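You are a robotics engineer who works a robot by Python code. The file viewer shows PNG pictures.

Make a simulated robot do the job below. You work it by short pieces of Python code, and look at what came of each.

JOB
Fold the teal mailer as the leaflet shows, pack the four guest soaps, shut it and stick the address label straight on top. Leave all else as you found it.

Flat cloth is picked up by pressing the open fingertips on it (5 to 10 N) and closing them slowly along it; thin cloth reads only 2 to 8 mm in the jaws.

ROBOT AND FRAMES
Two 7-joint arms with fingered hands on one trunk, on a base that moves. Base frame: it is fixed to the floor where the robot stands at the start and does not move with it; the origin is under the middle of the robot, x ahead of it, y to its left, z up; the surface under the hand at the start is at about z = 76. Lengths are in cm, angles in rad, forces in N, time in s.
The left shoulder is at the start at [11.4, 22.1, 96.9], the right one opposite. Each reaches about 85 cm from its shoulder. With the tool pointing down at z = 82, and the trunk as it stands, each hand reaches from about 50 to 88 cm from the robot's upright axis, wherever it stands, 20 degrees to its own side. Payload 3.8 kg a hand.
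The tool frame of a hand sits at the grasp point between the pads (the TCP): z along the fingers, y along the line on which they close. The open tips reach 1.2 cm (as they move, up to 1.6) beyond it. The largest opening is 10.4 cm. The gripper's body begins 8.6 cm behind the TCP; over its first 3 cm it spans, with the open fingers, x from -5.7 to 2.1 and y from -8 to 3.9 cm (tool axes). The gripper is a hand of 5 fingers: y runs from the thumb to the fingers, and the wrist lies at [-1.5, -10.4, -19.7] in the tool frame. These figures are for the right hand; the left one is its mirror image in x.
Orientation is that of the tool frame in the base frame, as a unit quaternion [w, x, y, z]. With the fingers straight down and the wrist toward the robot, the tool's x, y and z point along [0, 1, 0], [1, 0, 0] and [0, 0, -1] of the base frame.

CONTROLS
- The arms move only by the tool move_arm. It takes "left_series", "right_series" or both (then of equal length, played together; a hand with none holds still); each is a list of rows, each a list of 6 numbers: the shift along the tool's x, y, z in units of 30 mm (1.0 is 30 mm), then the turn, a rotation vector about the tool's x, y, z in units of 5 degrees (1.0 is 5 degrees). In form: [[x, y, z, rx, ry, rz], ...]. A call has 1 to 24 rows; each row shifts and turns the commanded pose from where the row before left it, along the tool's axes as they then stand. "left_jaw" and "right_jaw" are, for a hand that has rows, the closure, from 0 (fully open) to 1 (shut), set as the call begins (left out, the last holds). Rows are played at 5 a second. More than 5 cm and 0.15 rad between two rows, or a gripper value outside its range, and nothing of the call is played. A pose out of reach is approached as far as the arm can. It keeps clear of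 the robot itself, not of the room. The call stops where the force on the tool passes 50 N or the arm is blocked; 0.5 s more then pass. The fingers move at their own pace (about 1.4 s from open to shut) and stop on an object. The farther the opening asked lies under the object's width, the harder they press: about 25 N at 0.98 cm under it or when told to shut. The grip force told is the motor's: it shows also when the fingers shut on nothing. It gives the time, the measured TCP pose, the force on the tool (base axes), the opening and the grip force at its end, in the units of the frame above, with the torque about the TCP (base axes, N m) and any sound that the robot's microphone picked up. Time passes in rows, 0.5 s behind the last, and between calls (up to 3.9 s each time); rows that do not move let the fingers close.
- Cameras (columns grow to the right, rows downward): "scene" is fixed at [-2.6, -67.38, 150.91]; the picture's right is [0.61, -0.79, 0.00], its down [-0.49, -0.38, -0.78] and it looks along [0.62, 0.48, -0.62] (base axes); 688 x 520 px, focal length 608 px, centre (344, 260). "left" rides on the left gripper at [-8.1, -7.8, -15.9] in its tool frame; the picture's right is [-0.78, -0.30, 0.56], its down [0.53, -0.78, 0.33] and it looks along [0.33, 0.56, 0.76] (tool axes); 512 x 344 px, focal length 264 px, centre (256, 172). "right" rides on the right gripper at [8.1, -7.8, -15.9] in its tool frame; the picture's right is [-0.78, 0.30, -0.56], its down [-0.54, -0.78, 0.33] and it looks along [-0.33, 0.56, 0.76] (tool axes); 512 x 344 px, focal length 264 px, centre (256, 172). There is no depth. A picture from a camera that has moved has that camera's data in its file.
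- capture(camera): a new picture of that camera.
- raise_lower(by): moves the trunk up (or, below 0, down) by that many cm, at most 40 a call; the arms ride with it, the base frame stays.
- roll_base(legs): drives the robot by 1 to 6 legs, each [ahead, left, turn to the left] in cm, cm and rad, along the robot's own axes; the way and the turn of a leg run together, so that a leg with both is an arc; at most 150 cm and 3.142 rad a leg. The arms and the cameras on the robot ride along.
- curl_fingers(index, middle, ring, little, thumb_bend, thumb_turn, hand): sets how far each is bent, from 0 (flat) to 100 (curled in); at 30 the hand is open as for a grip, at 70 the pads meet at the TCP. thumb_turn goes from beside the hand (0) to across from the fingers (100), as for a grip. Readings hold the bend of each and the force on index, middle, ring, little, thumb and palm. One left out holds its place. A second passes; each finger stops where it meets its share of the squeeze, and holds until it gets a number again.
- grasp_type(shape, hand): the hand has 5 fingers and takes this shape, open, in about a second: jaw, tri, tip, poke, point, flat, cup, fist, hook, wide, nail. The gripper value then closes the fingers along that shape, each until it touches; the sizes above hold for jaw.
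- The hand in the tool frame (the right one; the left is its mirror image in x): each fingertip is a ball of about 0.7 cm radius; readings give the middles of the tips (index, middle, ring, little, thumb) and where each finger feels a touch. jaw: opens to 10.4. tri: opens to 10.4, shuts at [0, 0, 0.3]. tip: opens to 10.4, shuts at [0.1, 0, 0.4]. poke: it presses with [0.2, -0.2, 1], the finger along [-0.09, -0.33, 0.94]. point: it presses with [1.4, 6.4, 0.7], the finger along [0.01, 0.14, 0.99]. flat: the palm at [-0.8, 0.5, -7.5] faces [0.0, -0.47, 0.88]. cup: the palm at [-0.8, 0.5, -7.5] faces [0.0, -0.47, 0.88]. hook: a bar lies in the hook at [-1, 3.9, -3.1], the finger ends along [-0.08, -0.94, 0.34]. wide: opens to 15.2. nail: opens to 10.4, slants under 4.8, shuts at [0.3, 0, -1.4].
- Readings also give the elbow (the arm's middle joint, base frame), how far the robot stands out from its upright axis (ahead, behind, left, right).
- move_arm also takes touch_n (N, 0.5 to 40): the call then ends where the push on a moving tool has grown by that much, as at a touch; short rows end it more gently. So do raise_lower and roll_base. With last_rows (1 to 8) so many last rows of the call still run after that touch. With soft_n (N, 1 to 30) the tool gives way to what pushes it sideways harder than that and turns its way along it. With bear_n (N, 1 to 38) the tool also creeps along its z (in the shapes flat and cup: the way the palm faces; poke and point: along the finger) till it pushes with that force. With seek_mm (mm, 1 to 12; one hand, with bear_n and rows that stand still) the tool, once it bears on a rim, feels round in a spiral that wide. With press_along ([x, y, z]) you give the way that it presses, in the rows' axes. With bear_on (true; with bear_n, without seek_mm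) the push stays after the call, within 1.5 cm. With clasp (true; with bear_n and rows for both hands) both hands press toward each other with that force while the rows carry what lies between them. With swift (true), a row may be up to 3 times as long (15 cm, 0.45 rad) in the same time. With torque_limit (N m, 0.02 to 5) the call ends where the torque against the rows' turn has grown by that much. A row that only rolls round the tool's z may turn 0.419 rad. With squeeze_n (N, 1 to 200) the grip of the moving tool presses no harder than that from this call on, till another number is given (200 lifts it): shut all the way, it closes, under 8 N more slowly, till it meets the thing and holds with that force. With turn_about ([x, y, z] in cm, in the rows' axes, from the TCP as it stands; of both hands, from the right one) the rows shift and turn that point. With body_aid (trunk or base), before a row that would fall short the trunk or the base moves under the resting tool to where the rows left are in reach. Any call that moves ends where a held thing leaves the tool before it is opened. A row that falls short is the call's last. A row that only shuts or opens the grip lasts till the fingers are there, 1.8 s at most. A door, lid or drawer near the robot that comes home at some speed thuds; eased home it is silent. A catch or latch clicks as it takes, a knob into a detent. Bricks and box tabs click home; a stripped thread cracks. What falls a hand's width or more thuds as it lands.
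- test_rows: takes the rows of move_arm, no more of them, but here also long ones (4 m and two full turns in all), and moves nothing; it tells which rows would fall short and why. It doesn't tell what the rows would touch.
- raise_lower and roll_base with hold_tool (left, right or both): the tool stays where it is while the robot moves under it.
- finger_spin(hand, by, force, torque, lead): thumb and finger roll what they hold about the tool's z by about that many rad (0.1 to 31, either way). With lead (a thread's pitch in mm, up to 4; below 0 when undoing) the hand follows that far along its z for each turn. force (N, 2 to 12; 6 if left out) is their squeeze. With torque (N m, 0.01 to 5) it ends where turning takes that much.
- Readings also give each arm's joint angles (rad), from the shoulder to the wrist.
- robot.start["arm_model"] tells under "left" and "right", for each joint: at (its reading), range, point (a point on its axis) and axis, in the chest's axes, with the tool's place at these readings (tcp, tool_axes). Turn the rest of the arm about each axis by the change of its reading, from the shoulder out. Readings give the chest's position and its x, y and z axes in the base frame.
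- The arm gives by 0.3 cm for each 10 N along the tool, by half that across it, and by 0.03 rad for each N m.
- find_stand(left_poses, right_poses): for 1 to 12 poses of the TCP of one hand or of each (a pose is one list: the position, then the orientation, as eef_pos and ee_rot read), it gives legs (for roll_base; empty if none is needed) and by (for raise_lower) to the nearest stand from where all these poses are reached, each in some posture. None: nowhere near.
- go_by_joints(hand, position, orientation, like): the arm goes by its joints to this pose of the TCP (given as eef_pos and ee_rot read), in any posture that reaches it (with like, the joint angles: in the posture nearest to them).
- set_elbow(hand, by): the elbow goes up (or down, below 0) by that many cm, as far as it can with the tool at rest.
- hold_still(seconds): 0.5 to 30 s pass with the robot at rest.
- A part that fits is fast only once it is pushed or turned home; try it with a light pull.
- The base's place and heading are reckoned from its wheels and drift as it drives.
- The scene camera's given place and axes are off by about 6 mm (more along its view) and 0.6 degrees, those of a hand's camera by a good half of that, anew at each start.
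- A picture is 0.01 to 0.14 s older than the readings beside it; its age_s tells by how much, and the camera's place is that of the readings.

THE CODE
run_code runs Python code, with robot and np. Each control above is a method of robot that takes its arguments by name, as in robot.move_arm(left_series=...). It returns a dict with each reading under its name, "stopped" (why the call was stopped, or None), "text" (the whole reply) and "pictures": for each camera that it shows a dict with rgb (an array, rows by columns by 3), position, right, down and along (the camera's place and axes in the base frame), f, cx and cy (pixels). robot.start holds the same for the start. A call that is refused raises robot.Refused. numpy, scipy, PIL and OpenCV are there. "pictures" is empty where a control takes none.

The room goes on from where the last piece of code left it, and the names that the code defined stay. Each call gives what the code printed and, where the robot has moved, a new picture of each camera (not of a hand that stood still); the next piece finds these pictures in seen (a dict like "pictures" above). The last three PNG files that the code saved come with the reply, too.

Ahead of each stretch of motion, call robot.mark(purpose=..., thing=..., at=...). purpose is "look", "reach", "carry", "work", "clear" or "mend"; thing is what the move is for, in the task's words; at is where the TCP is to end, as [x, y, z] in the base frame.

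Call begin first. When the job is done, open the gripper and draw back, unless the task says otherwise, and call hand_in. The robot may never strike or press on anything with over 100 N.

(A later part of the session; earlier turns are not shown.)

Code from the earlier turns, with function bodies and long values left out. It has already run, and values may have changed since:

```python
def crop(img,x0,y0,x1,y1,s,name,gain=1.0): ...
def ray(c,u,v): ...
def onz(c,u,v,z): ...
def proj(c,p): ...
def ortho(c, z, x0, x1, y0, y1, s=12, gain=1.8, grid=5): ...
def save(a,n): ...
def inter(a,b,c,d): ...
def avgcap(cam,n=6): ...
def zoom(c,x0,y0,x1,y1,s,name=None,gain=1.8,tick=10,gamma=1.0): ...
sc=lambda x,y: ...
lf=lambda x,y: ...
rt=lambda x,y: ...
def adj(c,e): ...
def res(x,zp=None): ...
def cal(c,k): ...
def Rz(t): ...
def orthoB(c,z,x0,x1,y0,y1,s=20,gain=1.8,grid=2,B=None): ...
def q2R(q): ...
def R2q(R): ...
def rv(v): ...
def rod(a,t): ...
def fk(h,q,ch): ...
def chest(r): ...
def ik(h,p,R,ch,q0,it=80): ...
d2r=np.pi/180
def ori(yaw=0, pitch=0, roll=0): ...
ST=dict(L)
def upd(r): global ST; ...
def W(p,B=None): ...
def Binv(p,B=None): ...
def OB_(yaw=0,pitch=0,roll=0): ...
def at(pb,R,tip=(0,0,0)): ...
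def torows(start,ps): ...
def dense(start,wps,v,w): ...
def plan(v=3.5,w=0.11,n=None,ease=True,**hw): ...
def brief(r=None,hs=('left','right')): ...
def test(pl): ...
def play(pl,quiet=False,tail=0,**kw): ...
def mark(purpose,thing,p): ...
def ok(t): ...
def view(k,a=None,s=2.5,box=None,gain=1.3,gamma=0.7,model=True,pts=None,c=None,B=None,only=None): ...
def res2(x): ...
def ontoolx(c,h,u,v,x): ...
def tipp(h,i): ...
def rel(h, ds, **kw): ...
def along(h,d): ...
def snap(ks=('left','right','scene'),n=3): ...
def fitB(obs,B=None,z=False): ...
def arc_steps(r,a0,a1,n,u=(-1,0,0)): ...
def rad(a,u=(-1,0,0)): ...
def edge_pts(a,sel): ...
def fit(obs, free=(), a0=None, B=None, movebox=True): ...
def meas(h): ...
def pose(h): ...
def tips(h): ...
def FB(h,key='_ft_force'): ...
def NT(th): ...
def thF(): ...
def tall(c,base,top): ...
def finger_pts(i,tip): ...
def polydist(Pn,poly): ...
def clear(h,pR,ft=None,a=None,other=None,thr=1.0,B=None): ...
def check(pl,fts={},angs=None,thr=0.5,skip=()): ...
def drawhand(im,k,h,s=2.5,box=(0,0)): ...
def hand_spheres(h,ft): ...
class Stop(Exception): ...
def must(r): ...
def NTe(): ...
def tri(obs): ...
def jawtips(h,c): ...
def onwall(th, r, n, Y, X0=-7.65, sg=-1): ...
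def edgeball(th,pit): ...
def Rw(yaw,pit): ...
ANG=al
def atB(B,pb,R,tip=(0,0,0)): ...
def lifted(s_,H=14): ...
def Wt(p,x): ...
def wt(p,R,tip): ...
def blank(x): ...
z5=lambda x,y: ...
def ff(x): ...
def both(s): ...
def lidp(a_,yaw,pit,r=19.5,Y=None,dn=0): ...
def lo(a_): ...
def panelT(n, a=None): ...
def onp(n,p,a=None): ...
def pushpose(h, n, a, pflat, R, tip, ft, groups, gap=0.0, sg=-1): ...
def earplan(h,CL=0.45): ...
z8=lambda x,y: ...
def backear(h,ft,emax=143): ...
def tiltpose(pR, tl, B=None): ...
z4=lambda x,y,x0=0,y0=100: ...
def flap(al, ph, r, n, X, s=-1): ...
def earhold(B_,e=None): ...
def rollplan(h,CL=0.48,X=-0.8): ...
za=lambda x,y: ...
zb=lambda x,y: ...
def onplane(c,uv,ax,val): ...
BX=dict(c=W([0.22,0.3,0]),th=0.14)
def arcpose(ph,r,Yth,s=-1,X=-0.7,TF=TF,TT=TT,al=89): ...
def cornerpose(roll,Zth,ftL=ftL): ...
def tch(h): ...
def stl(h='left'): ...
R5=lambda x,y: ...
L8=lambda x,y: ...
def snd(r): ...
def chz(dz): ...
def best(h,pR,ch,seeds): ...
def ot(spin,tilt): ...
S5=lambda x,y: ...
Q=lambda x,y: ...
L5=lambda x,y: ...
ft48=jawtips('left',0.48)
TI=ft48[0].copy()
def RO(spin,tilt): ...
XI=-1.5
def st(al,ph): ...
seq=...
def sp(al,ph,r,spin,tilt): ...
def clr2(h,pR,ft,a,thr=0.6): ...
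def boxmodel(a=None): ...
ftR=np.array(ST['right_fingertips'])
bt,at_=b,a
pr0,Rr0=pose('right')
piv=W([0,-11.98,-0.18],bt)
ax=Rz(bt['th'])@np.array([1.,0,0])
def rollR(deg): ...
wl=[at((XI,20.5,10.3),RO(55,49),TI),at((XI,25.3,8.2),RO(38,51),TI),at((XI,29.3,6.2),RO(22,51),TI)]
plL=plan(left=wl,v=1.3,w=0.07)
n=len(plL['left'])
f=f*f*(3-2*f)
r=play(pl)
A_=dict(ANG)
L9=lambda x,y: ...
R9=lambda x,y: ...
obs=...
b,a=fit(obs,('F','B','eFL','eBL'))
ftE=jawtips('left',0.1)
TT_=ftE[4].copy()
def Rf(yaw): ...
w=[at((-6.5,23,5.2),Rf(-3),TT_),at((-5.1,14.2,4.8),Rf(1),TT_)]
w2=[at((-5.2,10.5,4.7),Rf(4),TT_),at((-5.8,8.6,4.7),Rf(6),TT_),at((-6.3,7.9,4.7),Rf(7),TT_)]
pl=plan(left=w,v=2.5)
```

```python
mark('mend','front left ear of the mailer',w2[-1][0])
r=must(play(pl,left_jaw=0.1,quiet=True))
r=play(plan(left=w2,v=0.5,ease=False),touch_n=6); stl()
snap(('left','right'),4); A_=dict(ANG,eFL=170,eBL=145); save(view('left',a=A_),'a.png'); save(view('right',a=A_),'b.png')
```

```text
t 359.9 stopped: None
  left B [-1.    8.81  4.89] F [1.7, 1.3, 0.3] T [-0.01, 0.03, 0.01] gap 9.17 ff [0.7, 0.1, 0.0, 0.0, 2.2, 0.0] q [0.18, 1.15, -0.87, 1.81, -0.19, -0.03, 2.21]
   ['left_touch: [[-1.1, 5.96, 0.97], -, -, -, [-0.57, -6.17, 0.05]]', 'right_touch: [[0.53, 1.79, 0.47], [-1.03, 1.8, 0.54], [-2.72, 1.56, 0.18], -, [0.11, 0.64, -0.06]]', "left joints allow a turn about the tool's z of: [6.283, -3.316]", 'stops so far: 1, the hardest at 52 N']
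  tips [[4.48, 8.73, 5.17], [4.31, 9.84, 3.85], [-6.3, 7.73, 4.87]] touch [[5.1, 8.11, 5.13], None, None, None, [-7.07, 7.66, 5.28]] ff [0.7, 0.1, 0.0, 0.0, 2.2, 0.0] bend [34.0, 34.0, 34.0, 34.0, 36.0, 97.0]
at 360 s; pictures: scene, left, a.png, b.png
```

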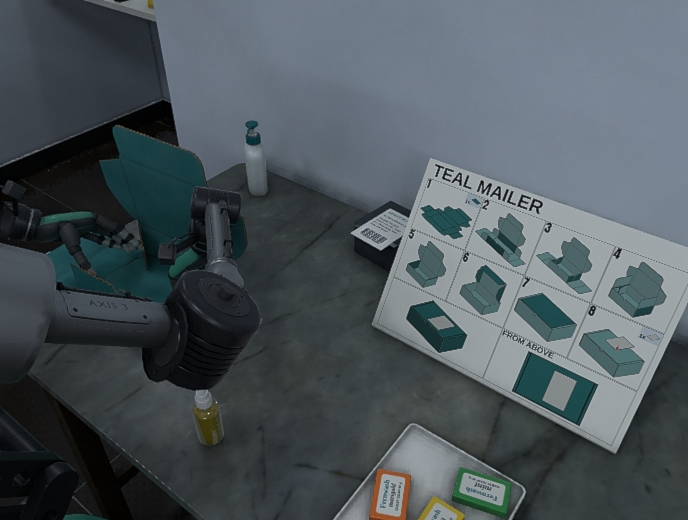

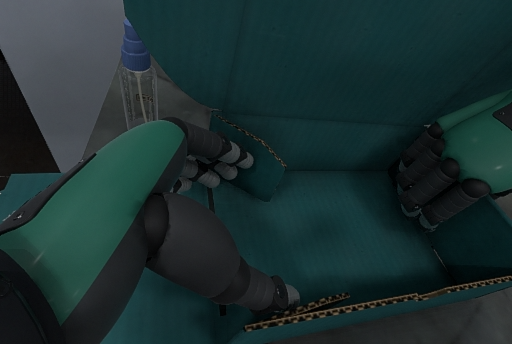

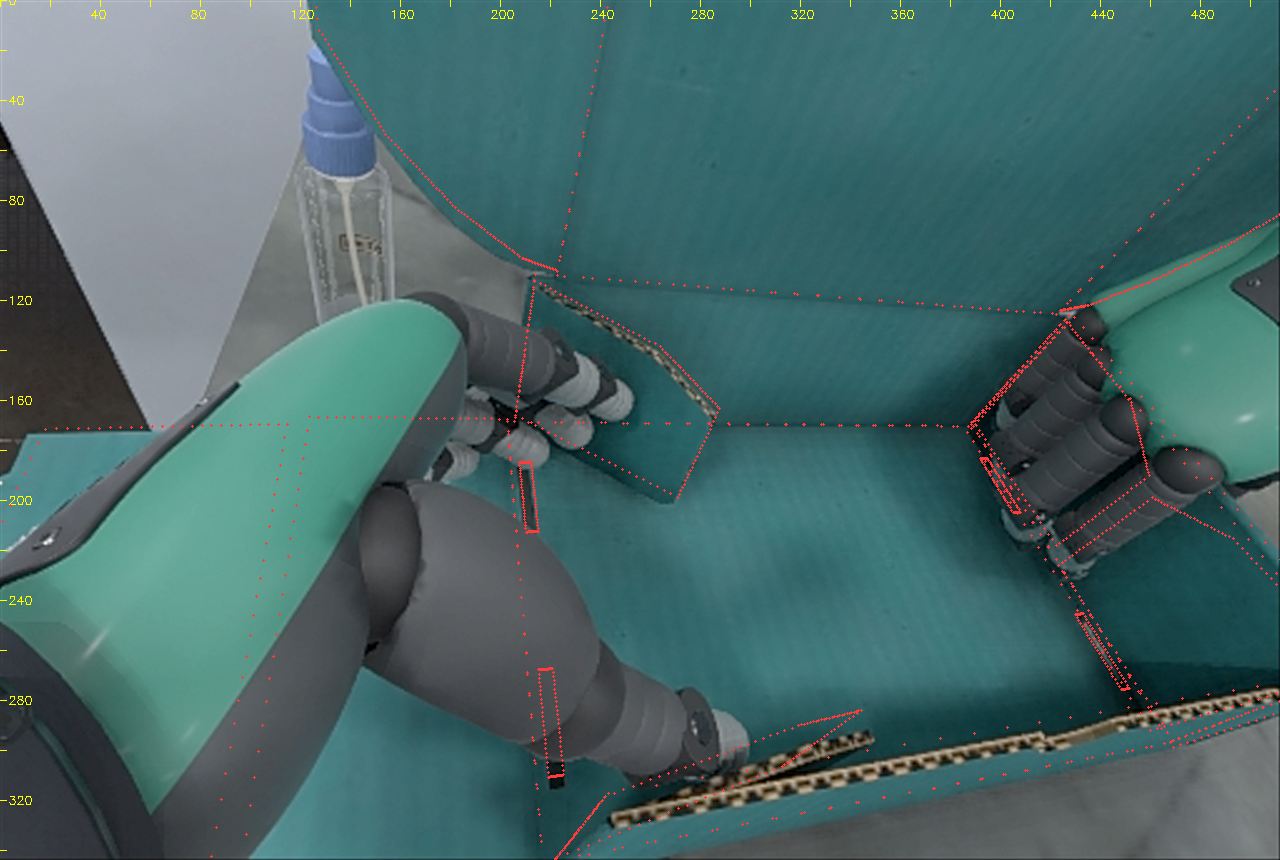

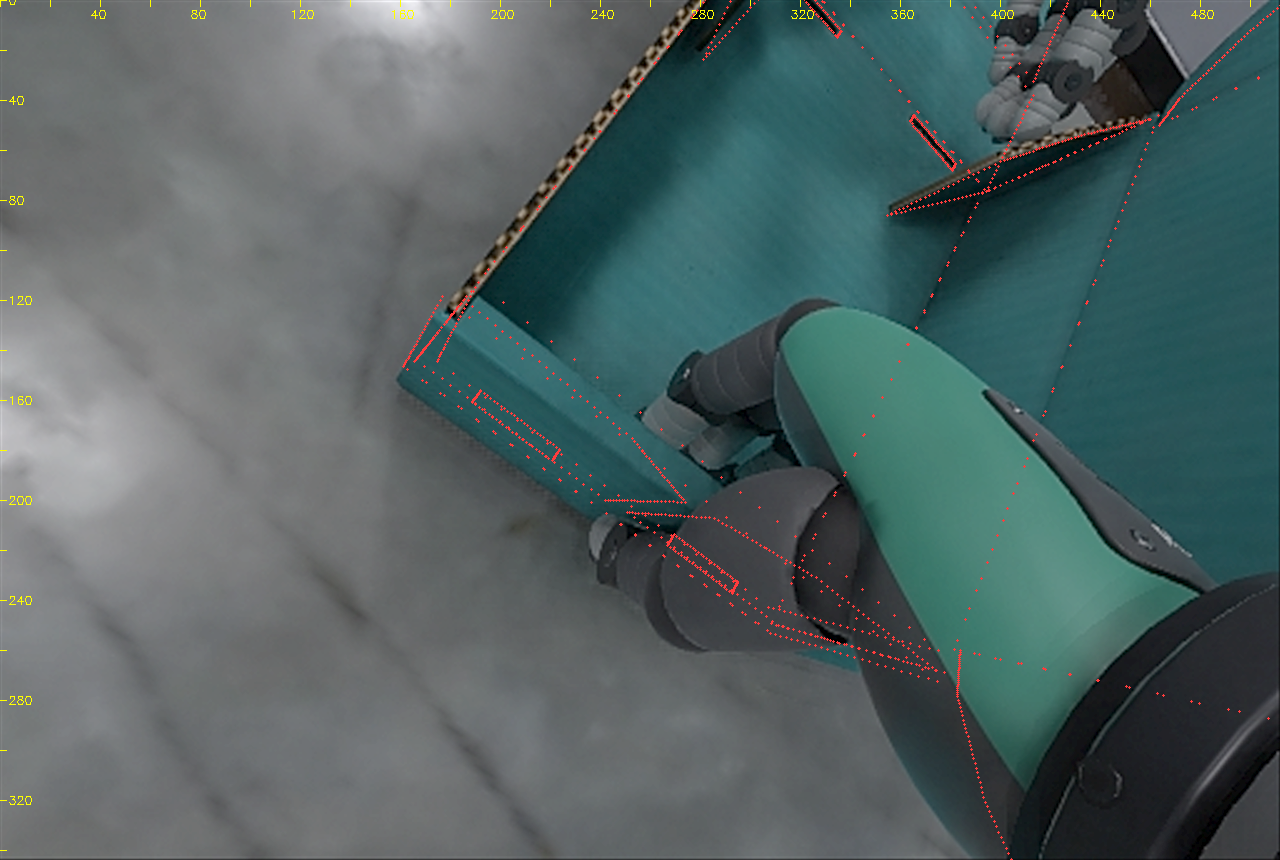

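```python
wb=[at((-5.5,9.2,4.7),Rf(5),TT_),at((-5.1,13.5,4.9),Rf(2),TT_),at((-6.0,22.5,5.4),Rf(-4),TT_)]
mark('clear','front left ear of the mailer',wb[-1][0])
r=play(plan(left=wb,v=2.2),left_jaw=0.06)
snap(('left','right'),6); A_=dict(ANG,eFL=88,eBL=86); save(view('left',a=A_,s=6,box=(280,70,512,300)),'a.png'); save(view('right',a=A_,s=7,box=(300,0,480,100)),'b.png')
```

```text
t 362.0 stopped: None
  left B [-0.61 22.27  5.41] F [-0.8, 0.6, -0.1] T [0.0, -0.01, 0.05] gap 9.28 ff [0.0, 0.1, 0.0, 0.1, 0.0, 0.0] q [0.35, 1.3, -0.99, 1.44, -0.16, 0.56, 2.2]
   ['right_touch: [[0.4, 1.83, 0.41], [-1.06, 1.81, 0.54], [-2.62, 1.57, 0.21], -, [0.08, 0.75, -0.15]]', "left joints allow a turn about the tool's z of: [1.047, -0.349]", 'stops so far: 1, the hardest at 52 N']
at 362 s; pictures: scene, left, a.png, b.png
```

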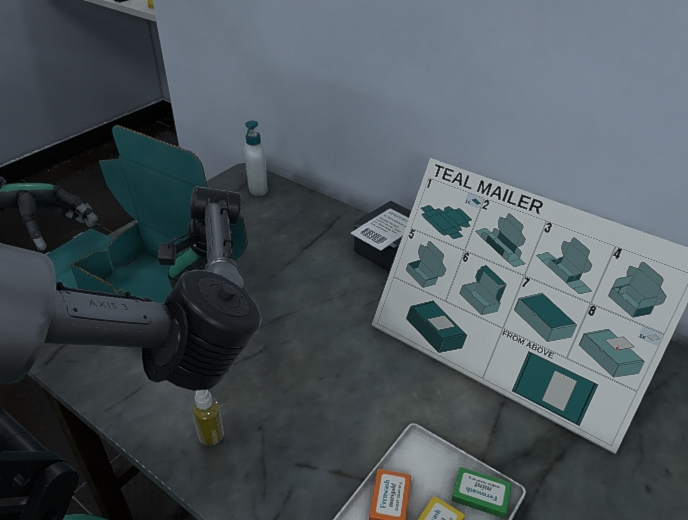

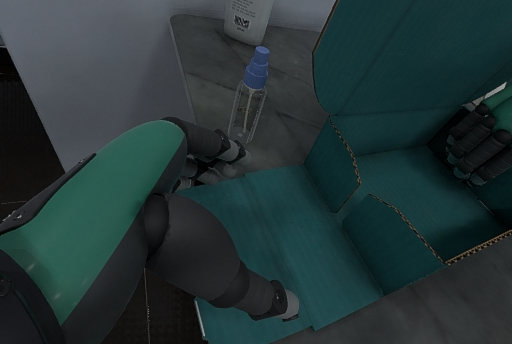

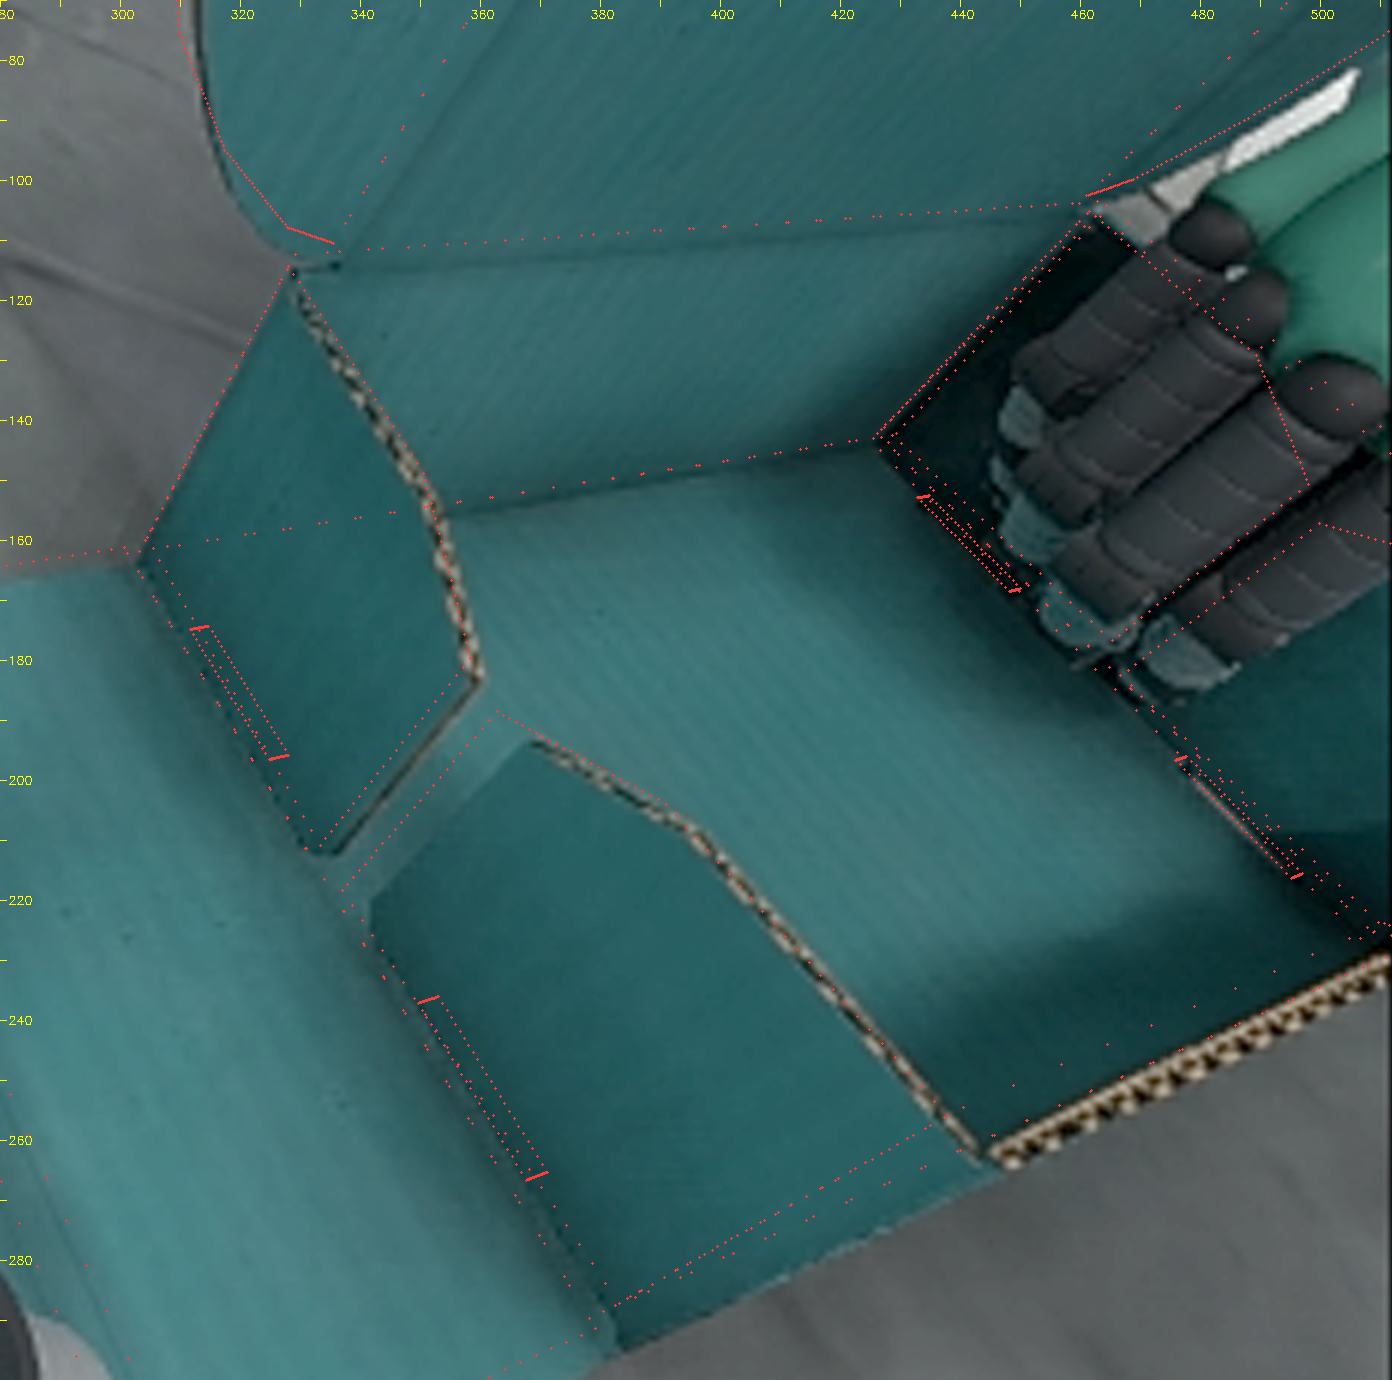

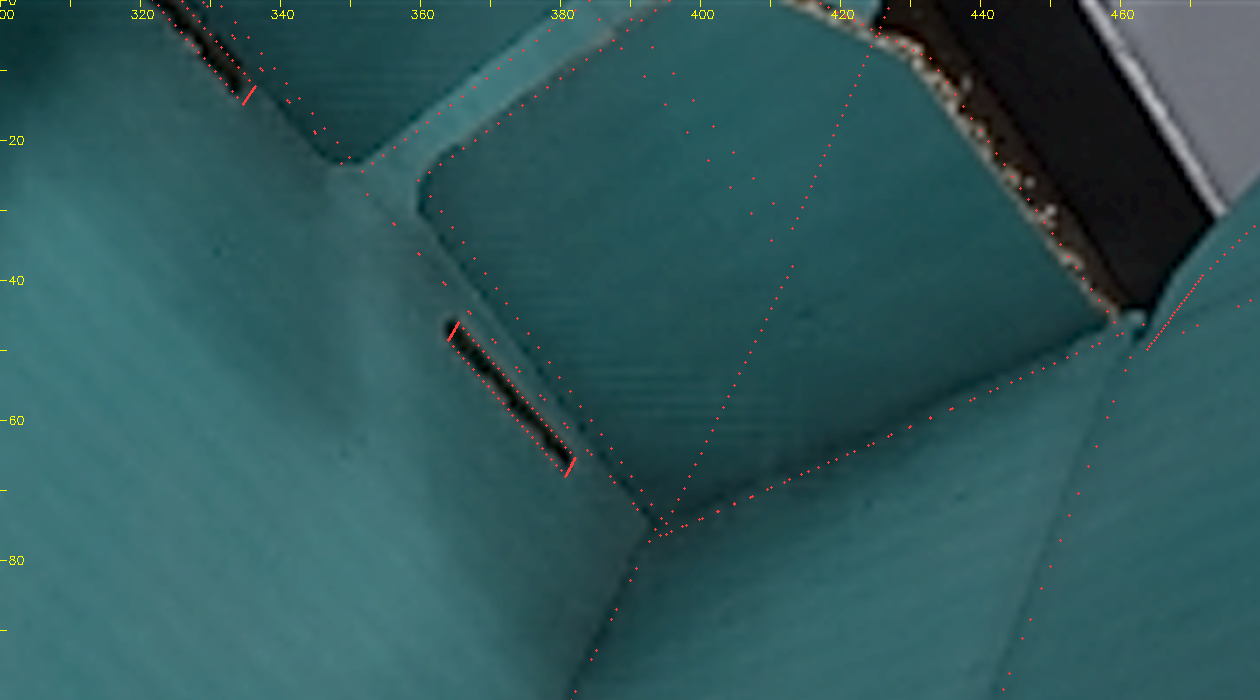

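```python
L6=lambda x,y:(280+x/6,70+y/6); R7=lambda x,y:(300+x/7,y/7)
obs=[('left','F',2,L6(990,1152)),('left','B',(0,3),L6(460,517)),('left','B',(0,3),L6(870,449)),('left','B',(1,2),L6(350,266)),('left','B',(1,2),L6(1070,214)),('left','B',3,L6(140,563)),
('left','eFL',3,L6(694,832)),('left','eFL',2,L6(530,738)),('left','eBL',3,L6(437,505)),('left','eBL',2,L6(480,680)),('left','oL',1,(313.5,330)),('right','slotL1','c',R7(510,395)),('right','B',3,R7(660,528))]
b,a=fit(obs,('F','B','eFL','eBL'))
BX.update(b); ANG.update({k:float(a[k]) for k in ('F','B','eFL','eBL')})
PS=[sp(*s) for s in seq]; R0_=RO(10,49)
ap=[at((1.5,26.3,4.6),RO(8,49),TI),at((XI,28.6,0.8),R0_,TI),at((XI,27.4,-1.6),R0_,TI),at((XI,25.8,-2.3),R0_,TI)]
plap=plan(left=ap,v=2.0)
for p in plap['left']: print(np.round(Binv(p[0]+p[1]@TI),1),clr2('left',p,ft48,st(0.5,0)))
test(plap); test(plan(left=ap+PS,v=4))
for s,p in list(zip(seq,PS))[-4:]: print(s,clear('left',p,ft48,st(s[0],s[1]),other=(meas('right'),None),thr=2.5))
```

```text
box [44.01 10.84 76.28] 0.062 {'F': np.float64(90.3), 'B': np.float64(88.9), 'eFL': np.float64(90.0), 'eBL': np.float64(86.9)} res [-0.   0.1 -0.5 -0.2  0.4  0.1  0.1  0.4  0.4 -0.1 -0.5 -1.4 -0.5 -1.3  0.4  0.8  0.  -2.2 -1.1 -2.5 -2.9 -1.2]
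[ 2.9 22.3  5.6] {}
[ 2.4 24.3  5.3] {}
[ 1.8 25.8  4.8] {}
[ 0.8 27.   4. ] {}
[-0.5 28.   2.7] {}
[-1.5 28.6  1.1] {}
[-1.5 28.1 -0.7] {'f0t-iL': 0.6}
[-1.5 26.8 -2. ] {'f0-iL': 0.3}
[-1.5 25.8 -2.3] {'f0-iL': -0.1}
test 9 rows: every row is in reach
left fingertips at the last pose, as now bent (base frame): [[43.1, 36.5, 74.4], [43.3, 37.5, 73.1], [43.5, 38.8, 72.1], [43.6, 41.3, 72.1], [32.1, 37.5, 72.6]]
test 20 rows: every row is in reach
left fingertips at the last pose, as now bent (base frame): [[42.2, 16.4, 86.2], [43.9, 16.5, 86.1], [45.5, 16.8, 86.5], [47.0, 17.9, 87.9], [42.2, 26.1, 80.6]]
(74, 45, 4.55, 82, 42) {'f0t-iL': 0.1, 'f1t-iL': 0.2, 'f2t-iL': 0.6, 'f0-iL': 1.4, 'f1-iL': 1.4, 'f2-iL': 1.9, 'f3t-iL': 2.2}
(85, 55, 4.3, 90, 38) {'f1t-iL': 0.1, 'f0t-iL': 0.1, 'f2t-iL': 0.5, 'tht-oL': 1.7, 'f1-iL': 1.7, 'f0-iL': 1.8, 'tht-iL': 2.0, 'f3t-iL': 2.1, 'f2-iL': 2.2}
(89, 70, 4.05, 90, 34) {'f1t-iL': 0.1, 'f0t-iL': 0.1, 'f2t-iL': 0.6, 'tht-oL': 1.1, 'tht-eFL': 1.6, 'tht-eBL': 1.9, 'f1-iL': 1.9, 'tht-iL': 1.9, 'f0-iL': 2.0, 'f3t-iL': 2.0, 'f2-iL': 2.4}
(89.5, 90, 3.8, 90, 31) {'f1t-iL': 0.1, 'f0t-iL': 0.1, 'f2t-iL': 0.6, 'tht-oL': 0.8, 'tht-eFL': 1.2, 'tht-eBL': 1.6, 'f3t-iL': 1.8, 'f0-iL': 2.0, 'f1-iL': 2.1, 'th-oL': 2.4, 'tht-iL': 2.4, 'palm-wL': 2.5, 'f2-iL': 2.5}
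at 362 s; pictures: scene
```

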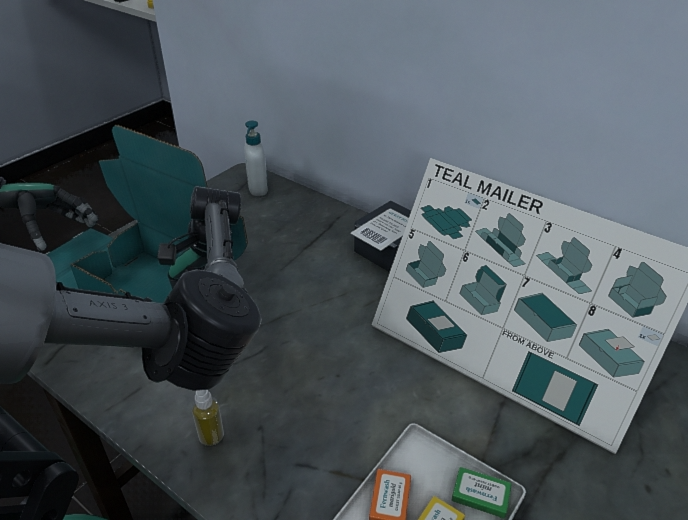

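```python
mark('reach','left side flap of the mailer',ap[-1][0])
r=must(play(plap,left_jaw=0.48,quiet=True))
mark('work','left side flap of the mailer',PS[4][0])
r=play(plan(left=PS[:5],v=1.6,w=0.09)); stl(); print(ST['right_torque'])
snap(n=3); A_=st(46,27); save(view('left',a=A_),'a.png'); save(view('right',a=A_),'b.png'); save(view('scene',a=A_,s=5,box=(10,100,290,370)),'c.png')
```

```text
t 366.8 stopped: None
  left B [-3.24 21.9   8.41] F [0.1, -0.2, 0.7] T [-0.04, 0.01, 0.04] gap 5.39 ff [1.1, 0.1, 0.0, 0.1, 0.0, 0.0] q [0.25, 1.12, -0.75, 1.16, -0.18, 1.21, 1.45]
   ['left_touch: [[-1.12, 4.07, 0.47], -, -, -, -]', 'right_touch: [[0.43, 1.9, 0.44], [-0.96, 1.82, 0.5], [-2.69, 1.6, 0.18], -, [0.17, 0.74, -0.08]]', "left joints allow a turn about the tool's z of: [1.047, -1.047]", 'stops so far: 1, the hardest at 52 N']
  tips [[-1.62, 19.66, 10.45], [-0.35, 20.32, 9.61], [-5.44, 23.4, 6.1]] touch [[-1.63, 19.04, 11.1], None, None, None, None] ff [1.1, 0.1, 0.0, 0.1, 0.0, 0.0] bend [49.0, 49.0, 49.0, 49.0, 49.0, 100.0]
[0.27, 0.03, 0.06]
at 367 s; pictures: scene, left, a.png, b.png, c.png
```

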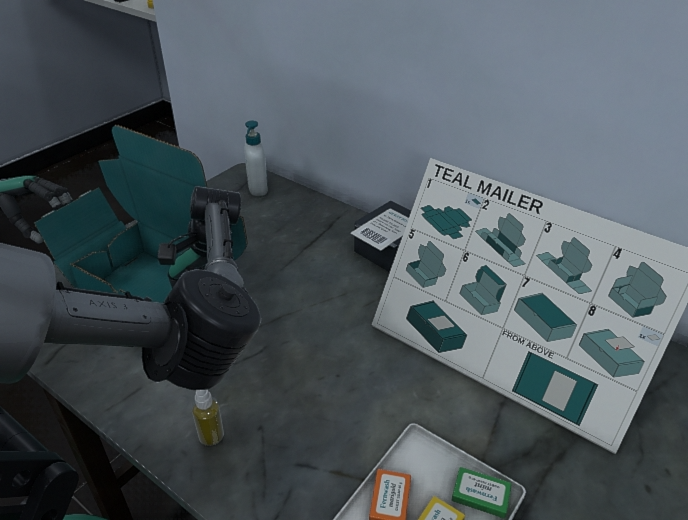

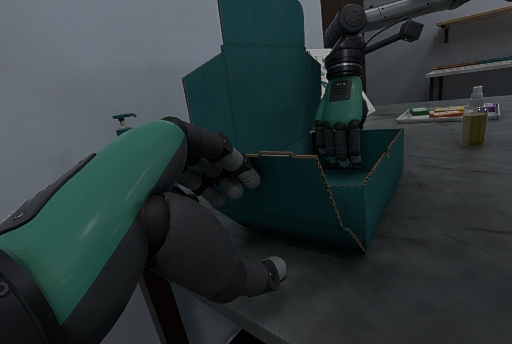

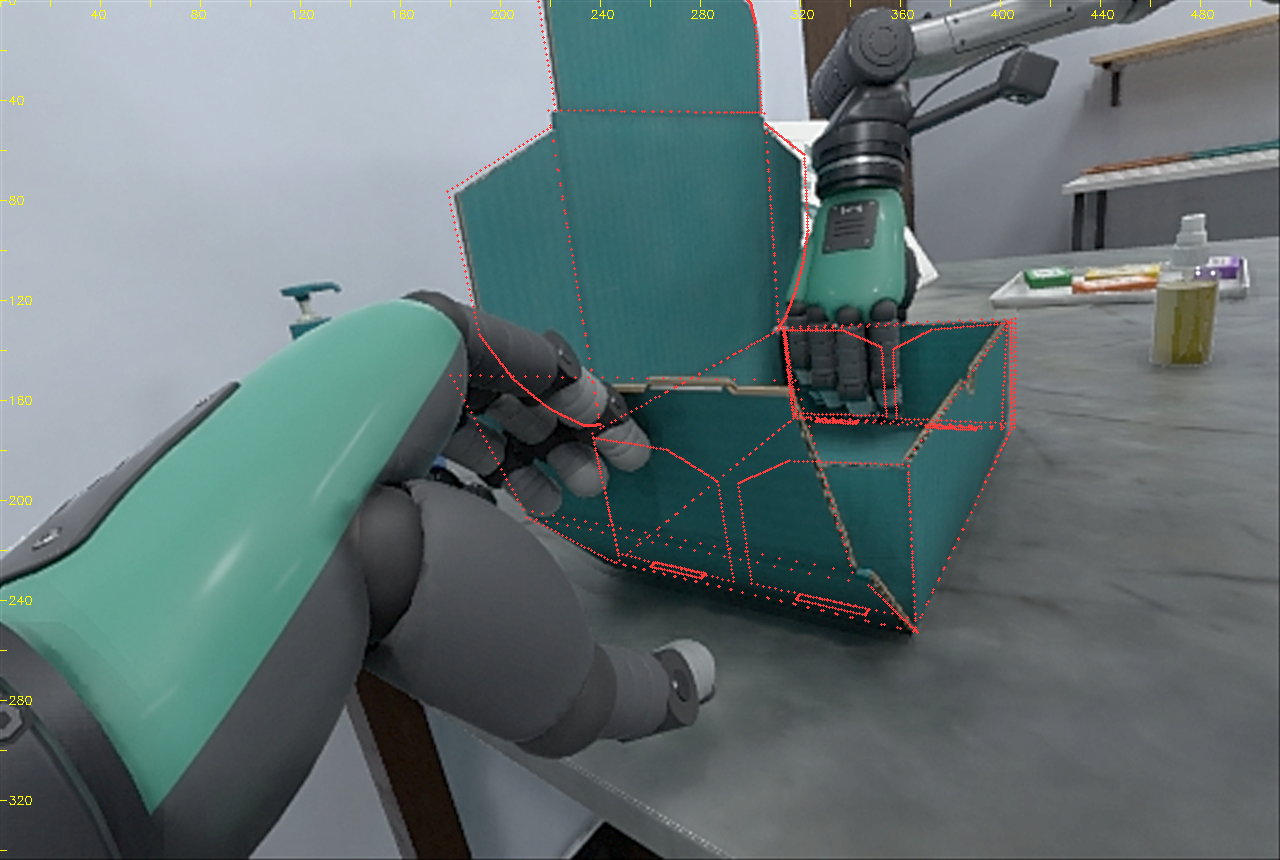

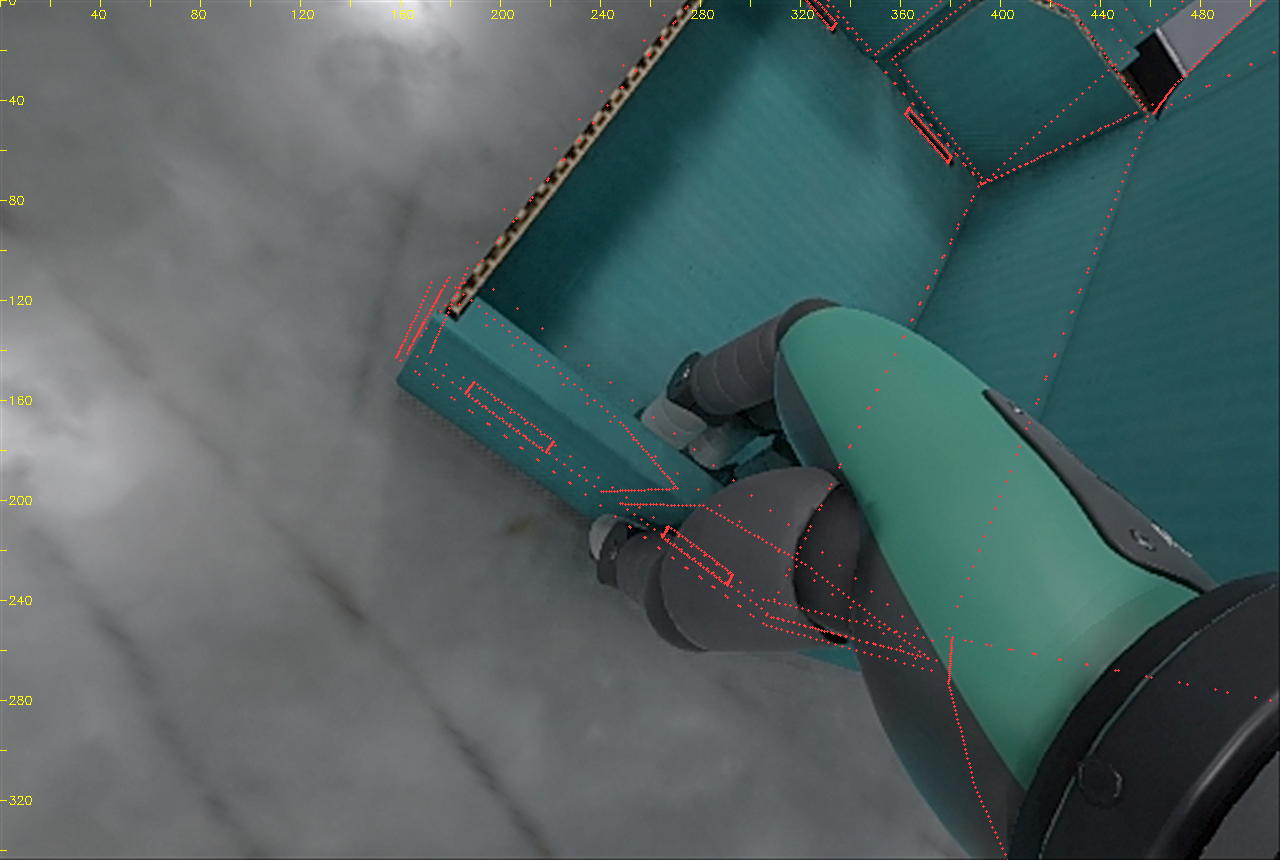

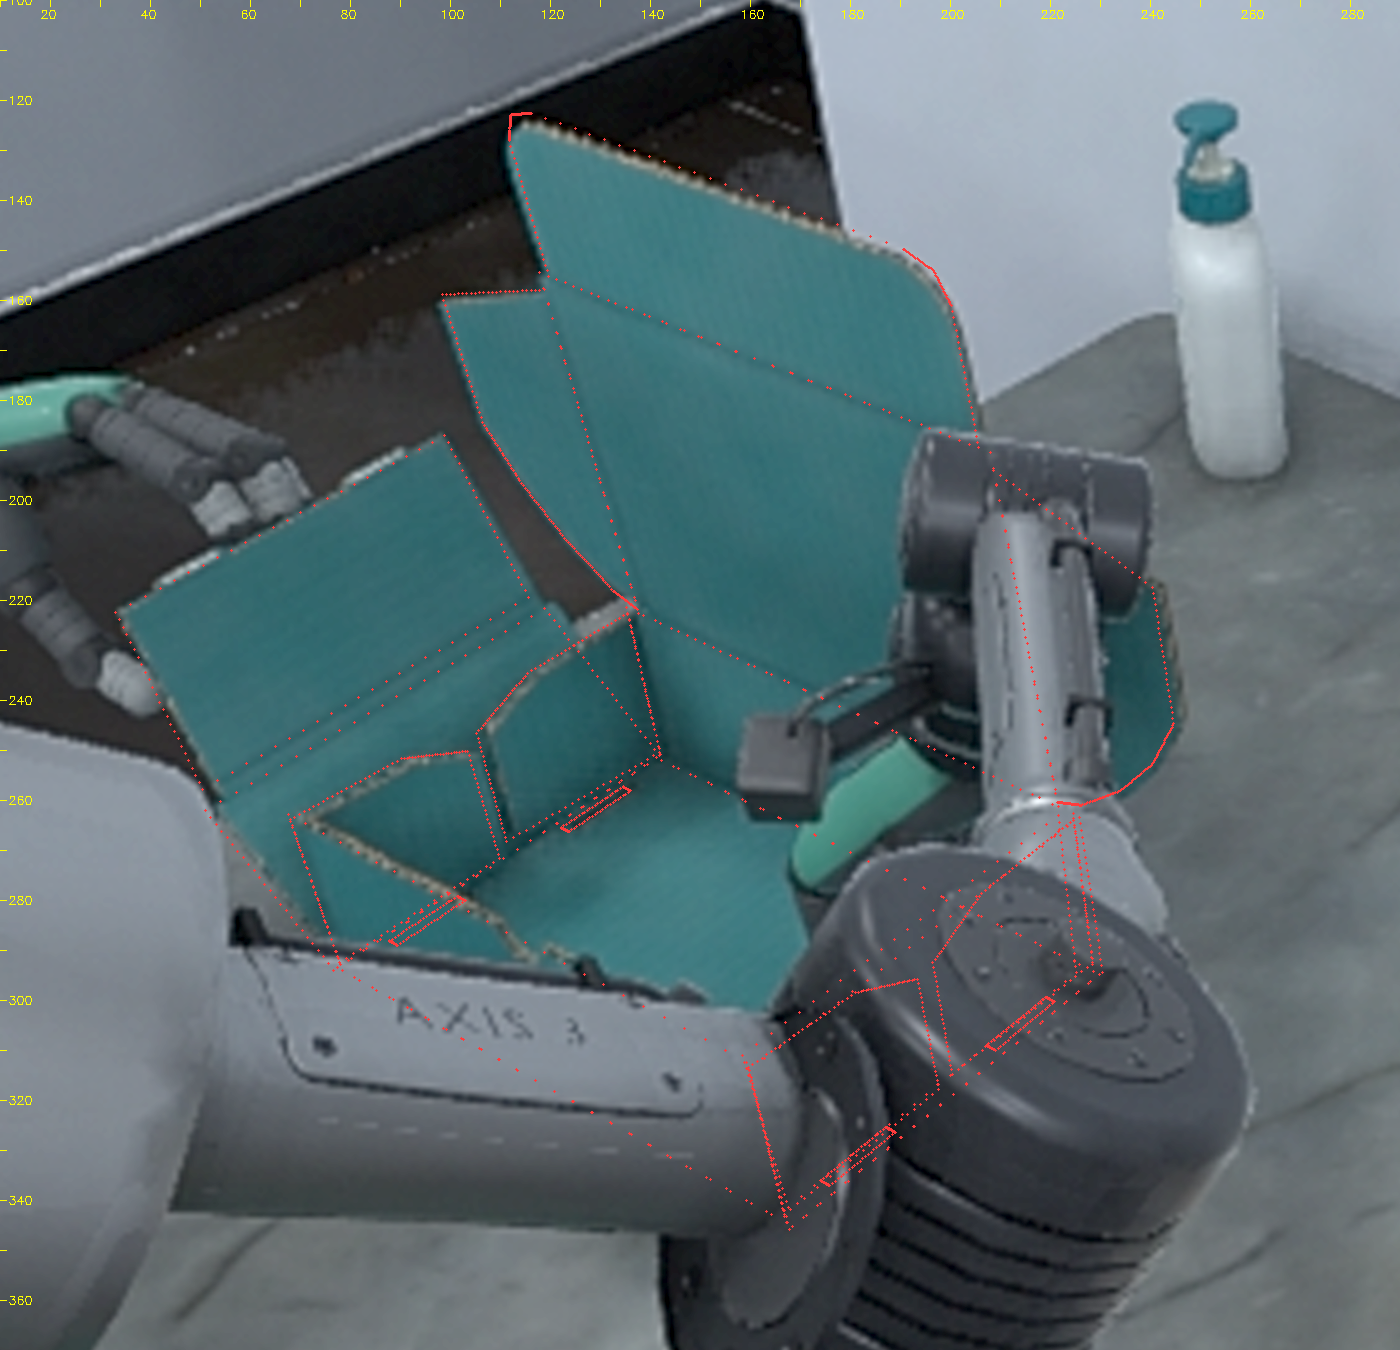

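```python
mark('work','left side flap of the mailer',PS[8][0])
r=play(plan(left=PS[5:9],v=1.3,w=0.09)); stl(); print(ST['right_torque'])
snap(n=3); A_=st(89,70); save(view('left',a=A_),'a.png'); save(view('right',a=A_),'b.png'); save(view('scene',a=A_,s=5,box=(10,100,290,370)),'c.png')
```

```text
t 369.4 stopped: None
  left B [-0.83 11.17  8.74] F [-0.2, 2.7, 2.8] T [-0.07, 0.02, 0.03] gap 5.46 ff [2.3, 0.3, 0.1, 0.0, 0.0, 0.0] q [0.55, 0.98, -0.87, 1.29, -0.67, 1.22, 1.26]
   ['left_touch: [[-1.02, 3.77, 1.32], [0.79, 3.28, 1.18], -, -, -]', 'right_touch: [[0.53, 1.84, 0.42], [-0.98, 1.76, 0.46], [-2.72, 1.58, 0.17], -, [0.14, 0.72, -0.09]]', "left joints allow a turn about the tool's z of: [4.887, -1.222]", 'stops so far: 1, the hardest at 52 N']
  tips [[-1.49, 8.1, 10.42], [0.24, 8.25, 10.33], [-0.87, 13.95, 6.59]] touch [[-1.87, 7.38, 9.84], [-0.05, 7.86, 9.69], None, None, None] ff [2.3, 0.3, 0.1, 0.0, 0.0, 0.0] bend [48.0, 50.0, 49.0, 49.0, 49.0, 100.0]
[0.25, 0.04, 0.03]
at 369 s; pictures: scene, left, a.png, b.png, c.png
```

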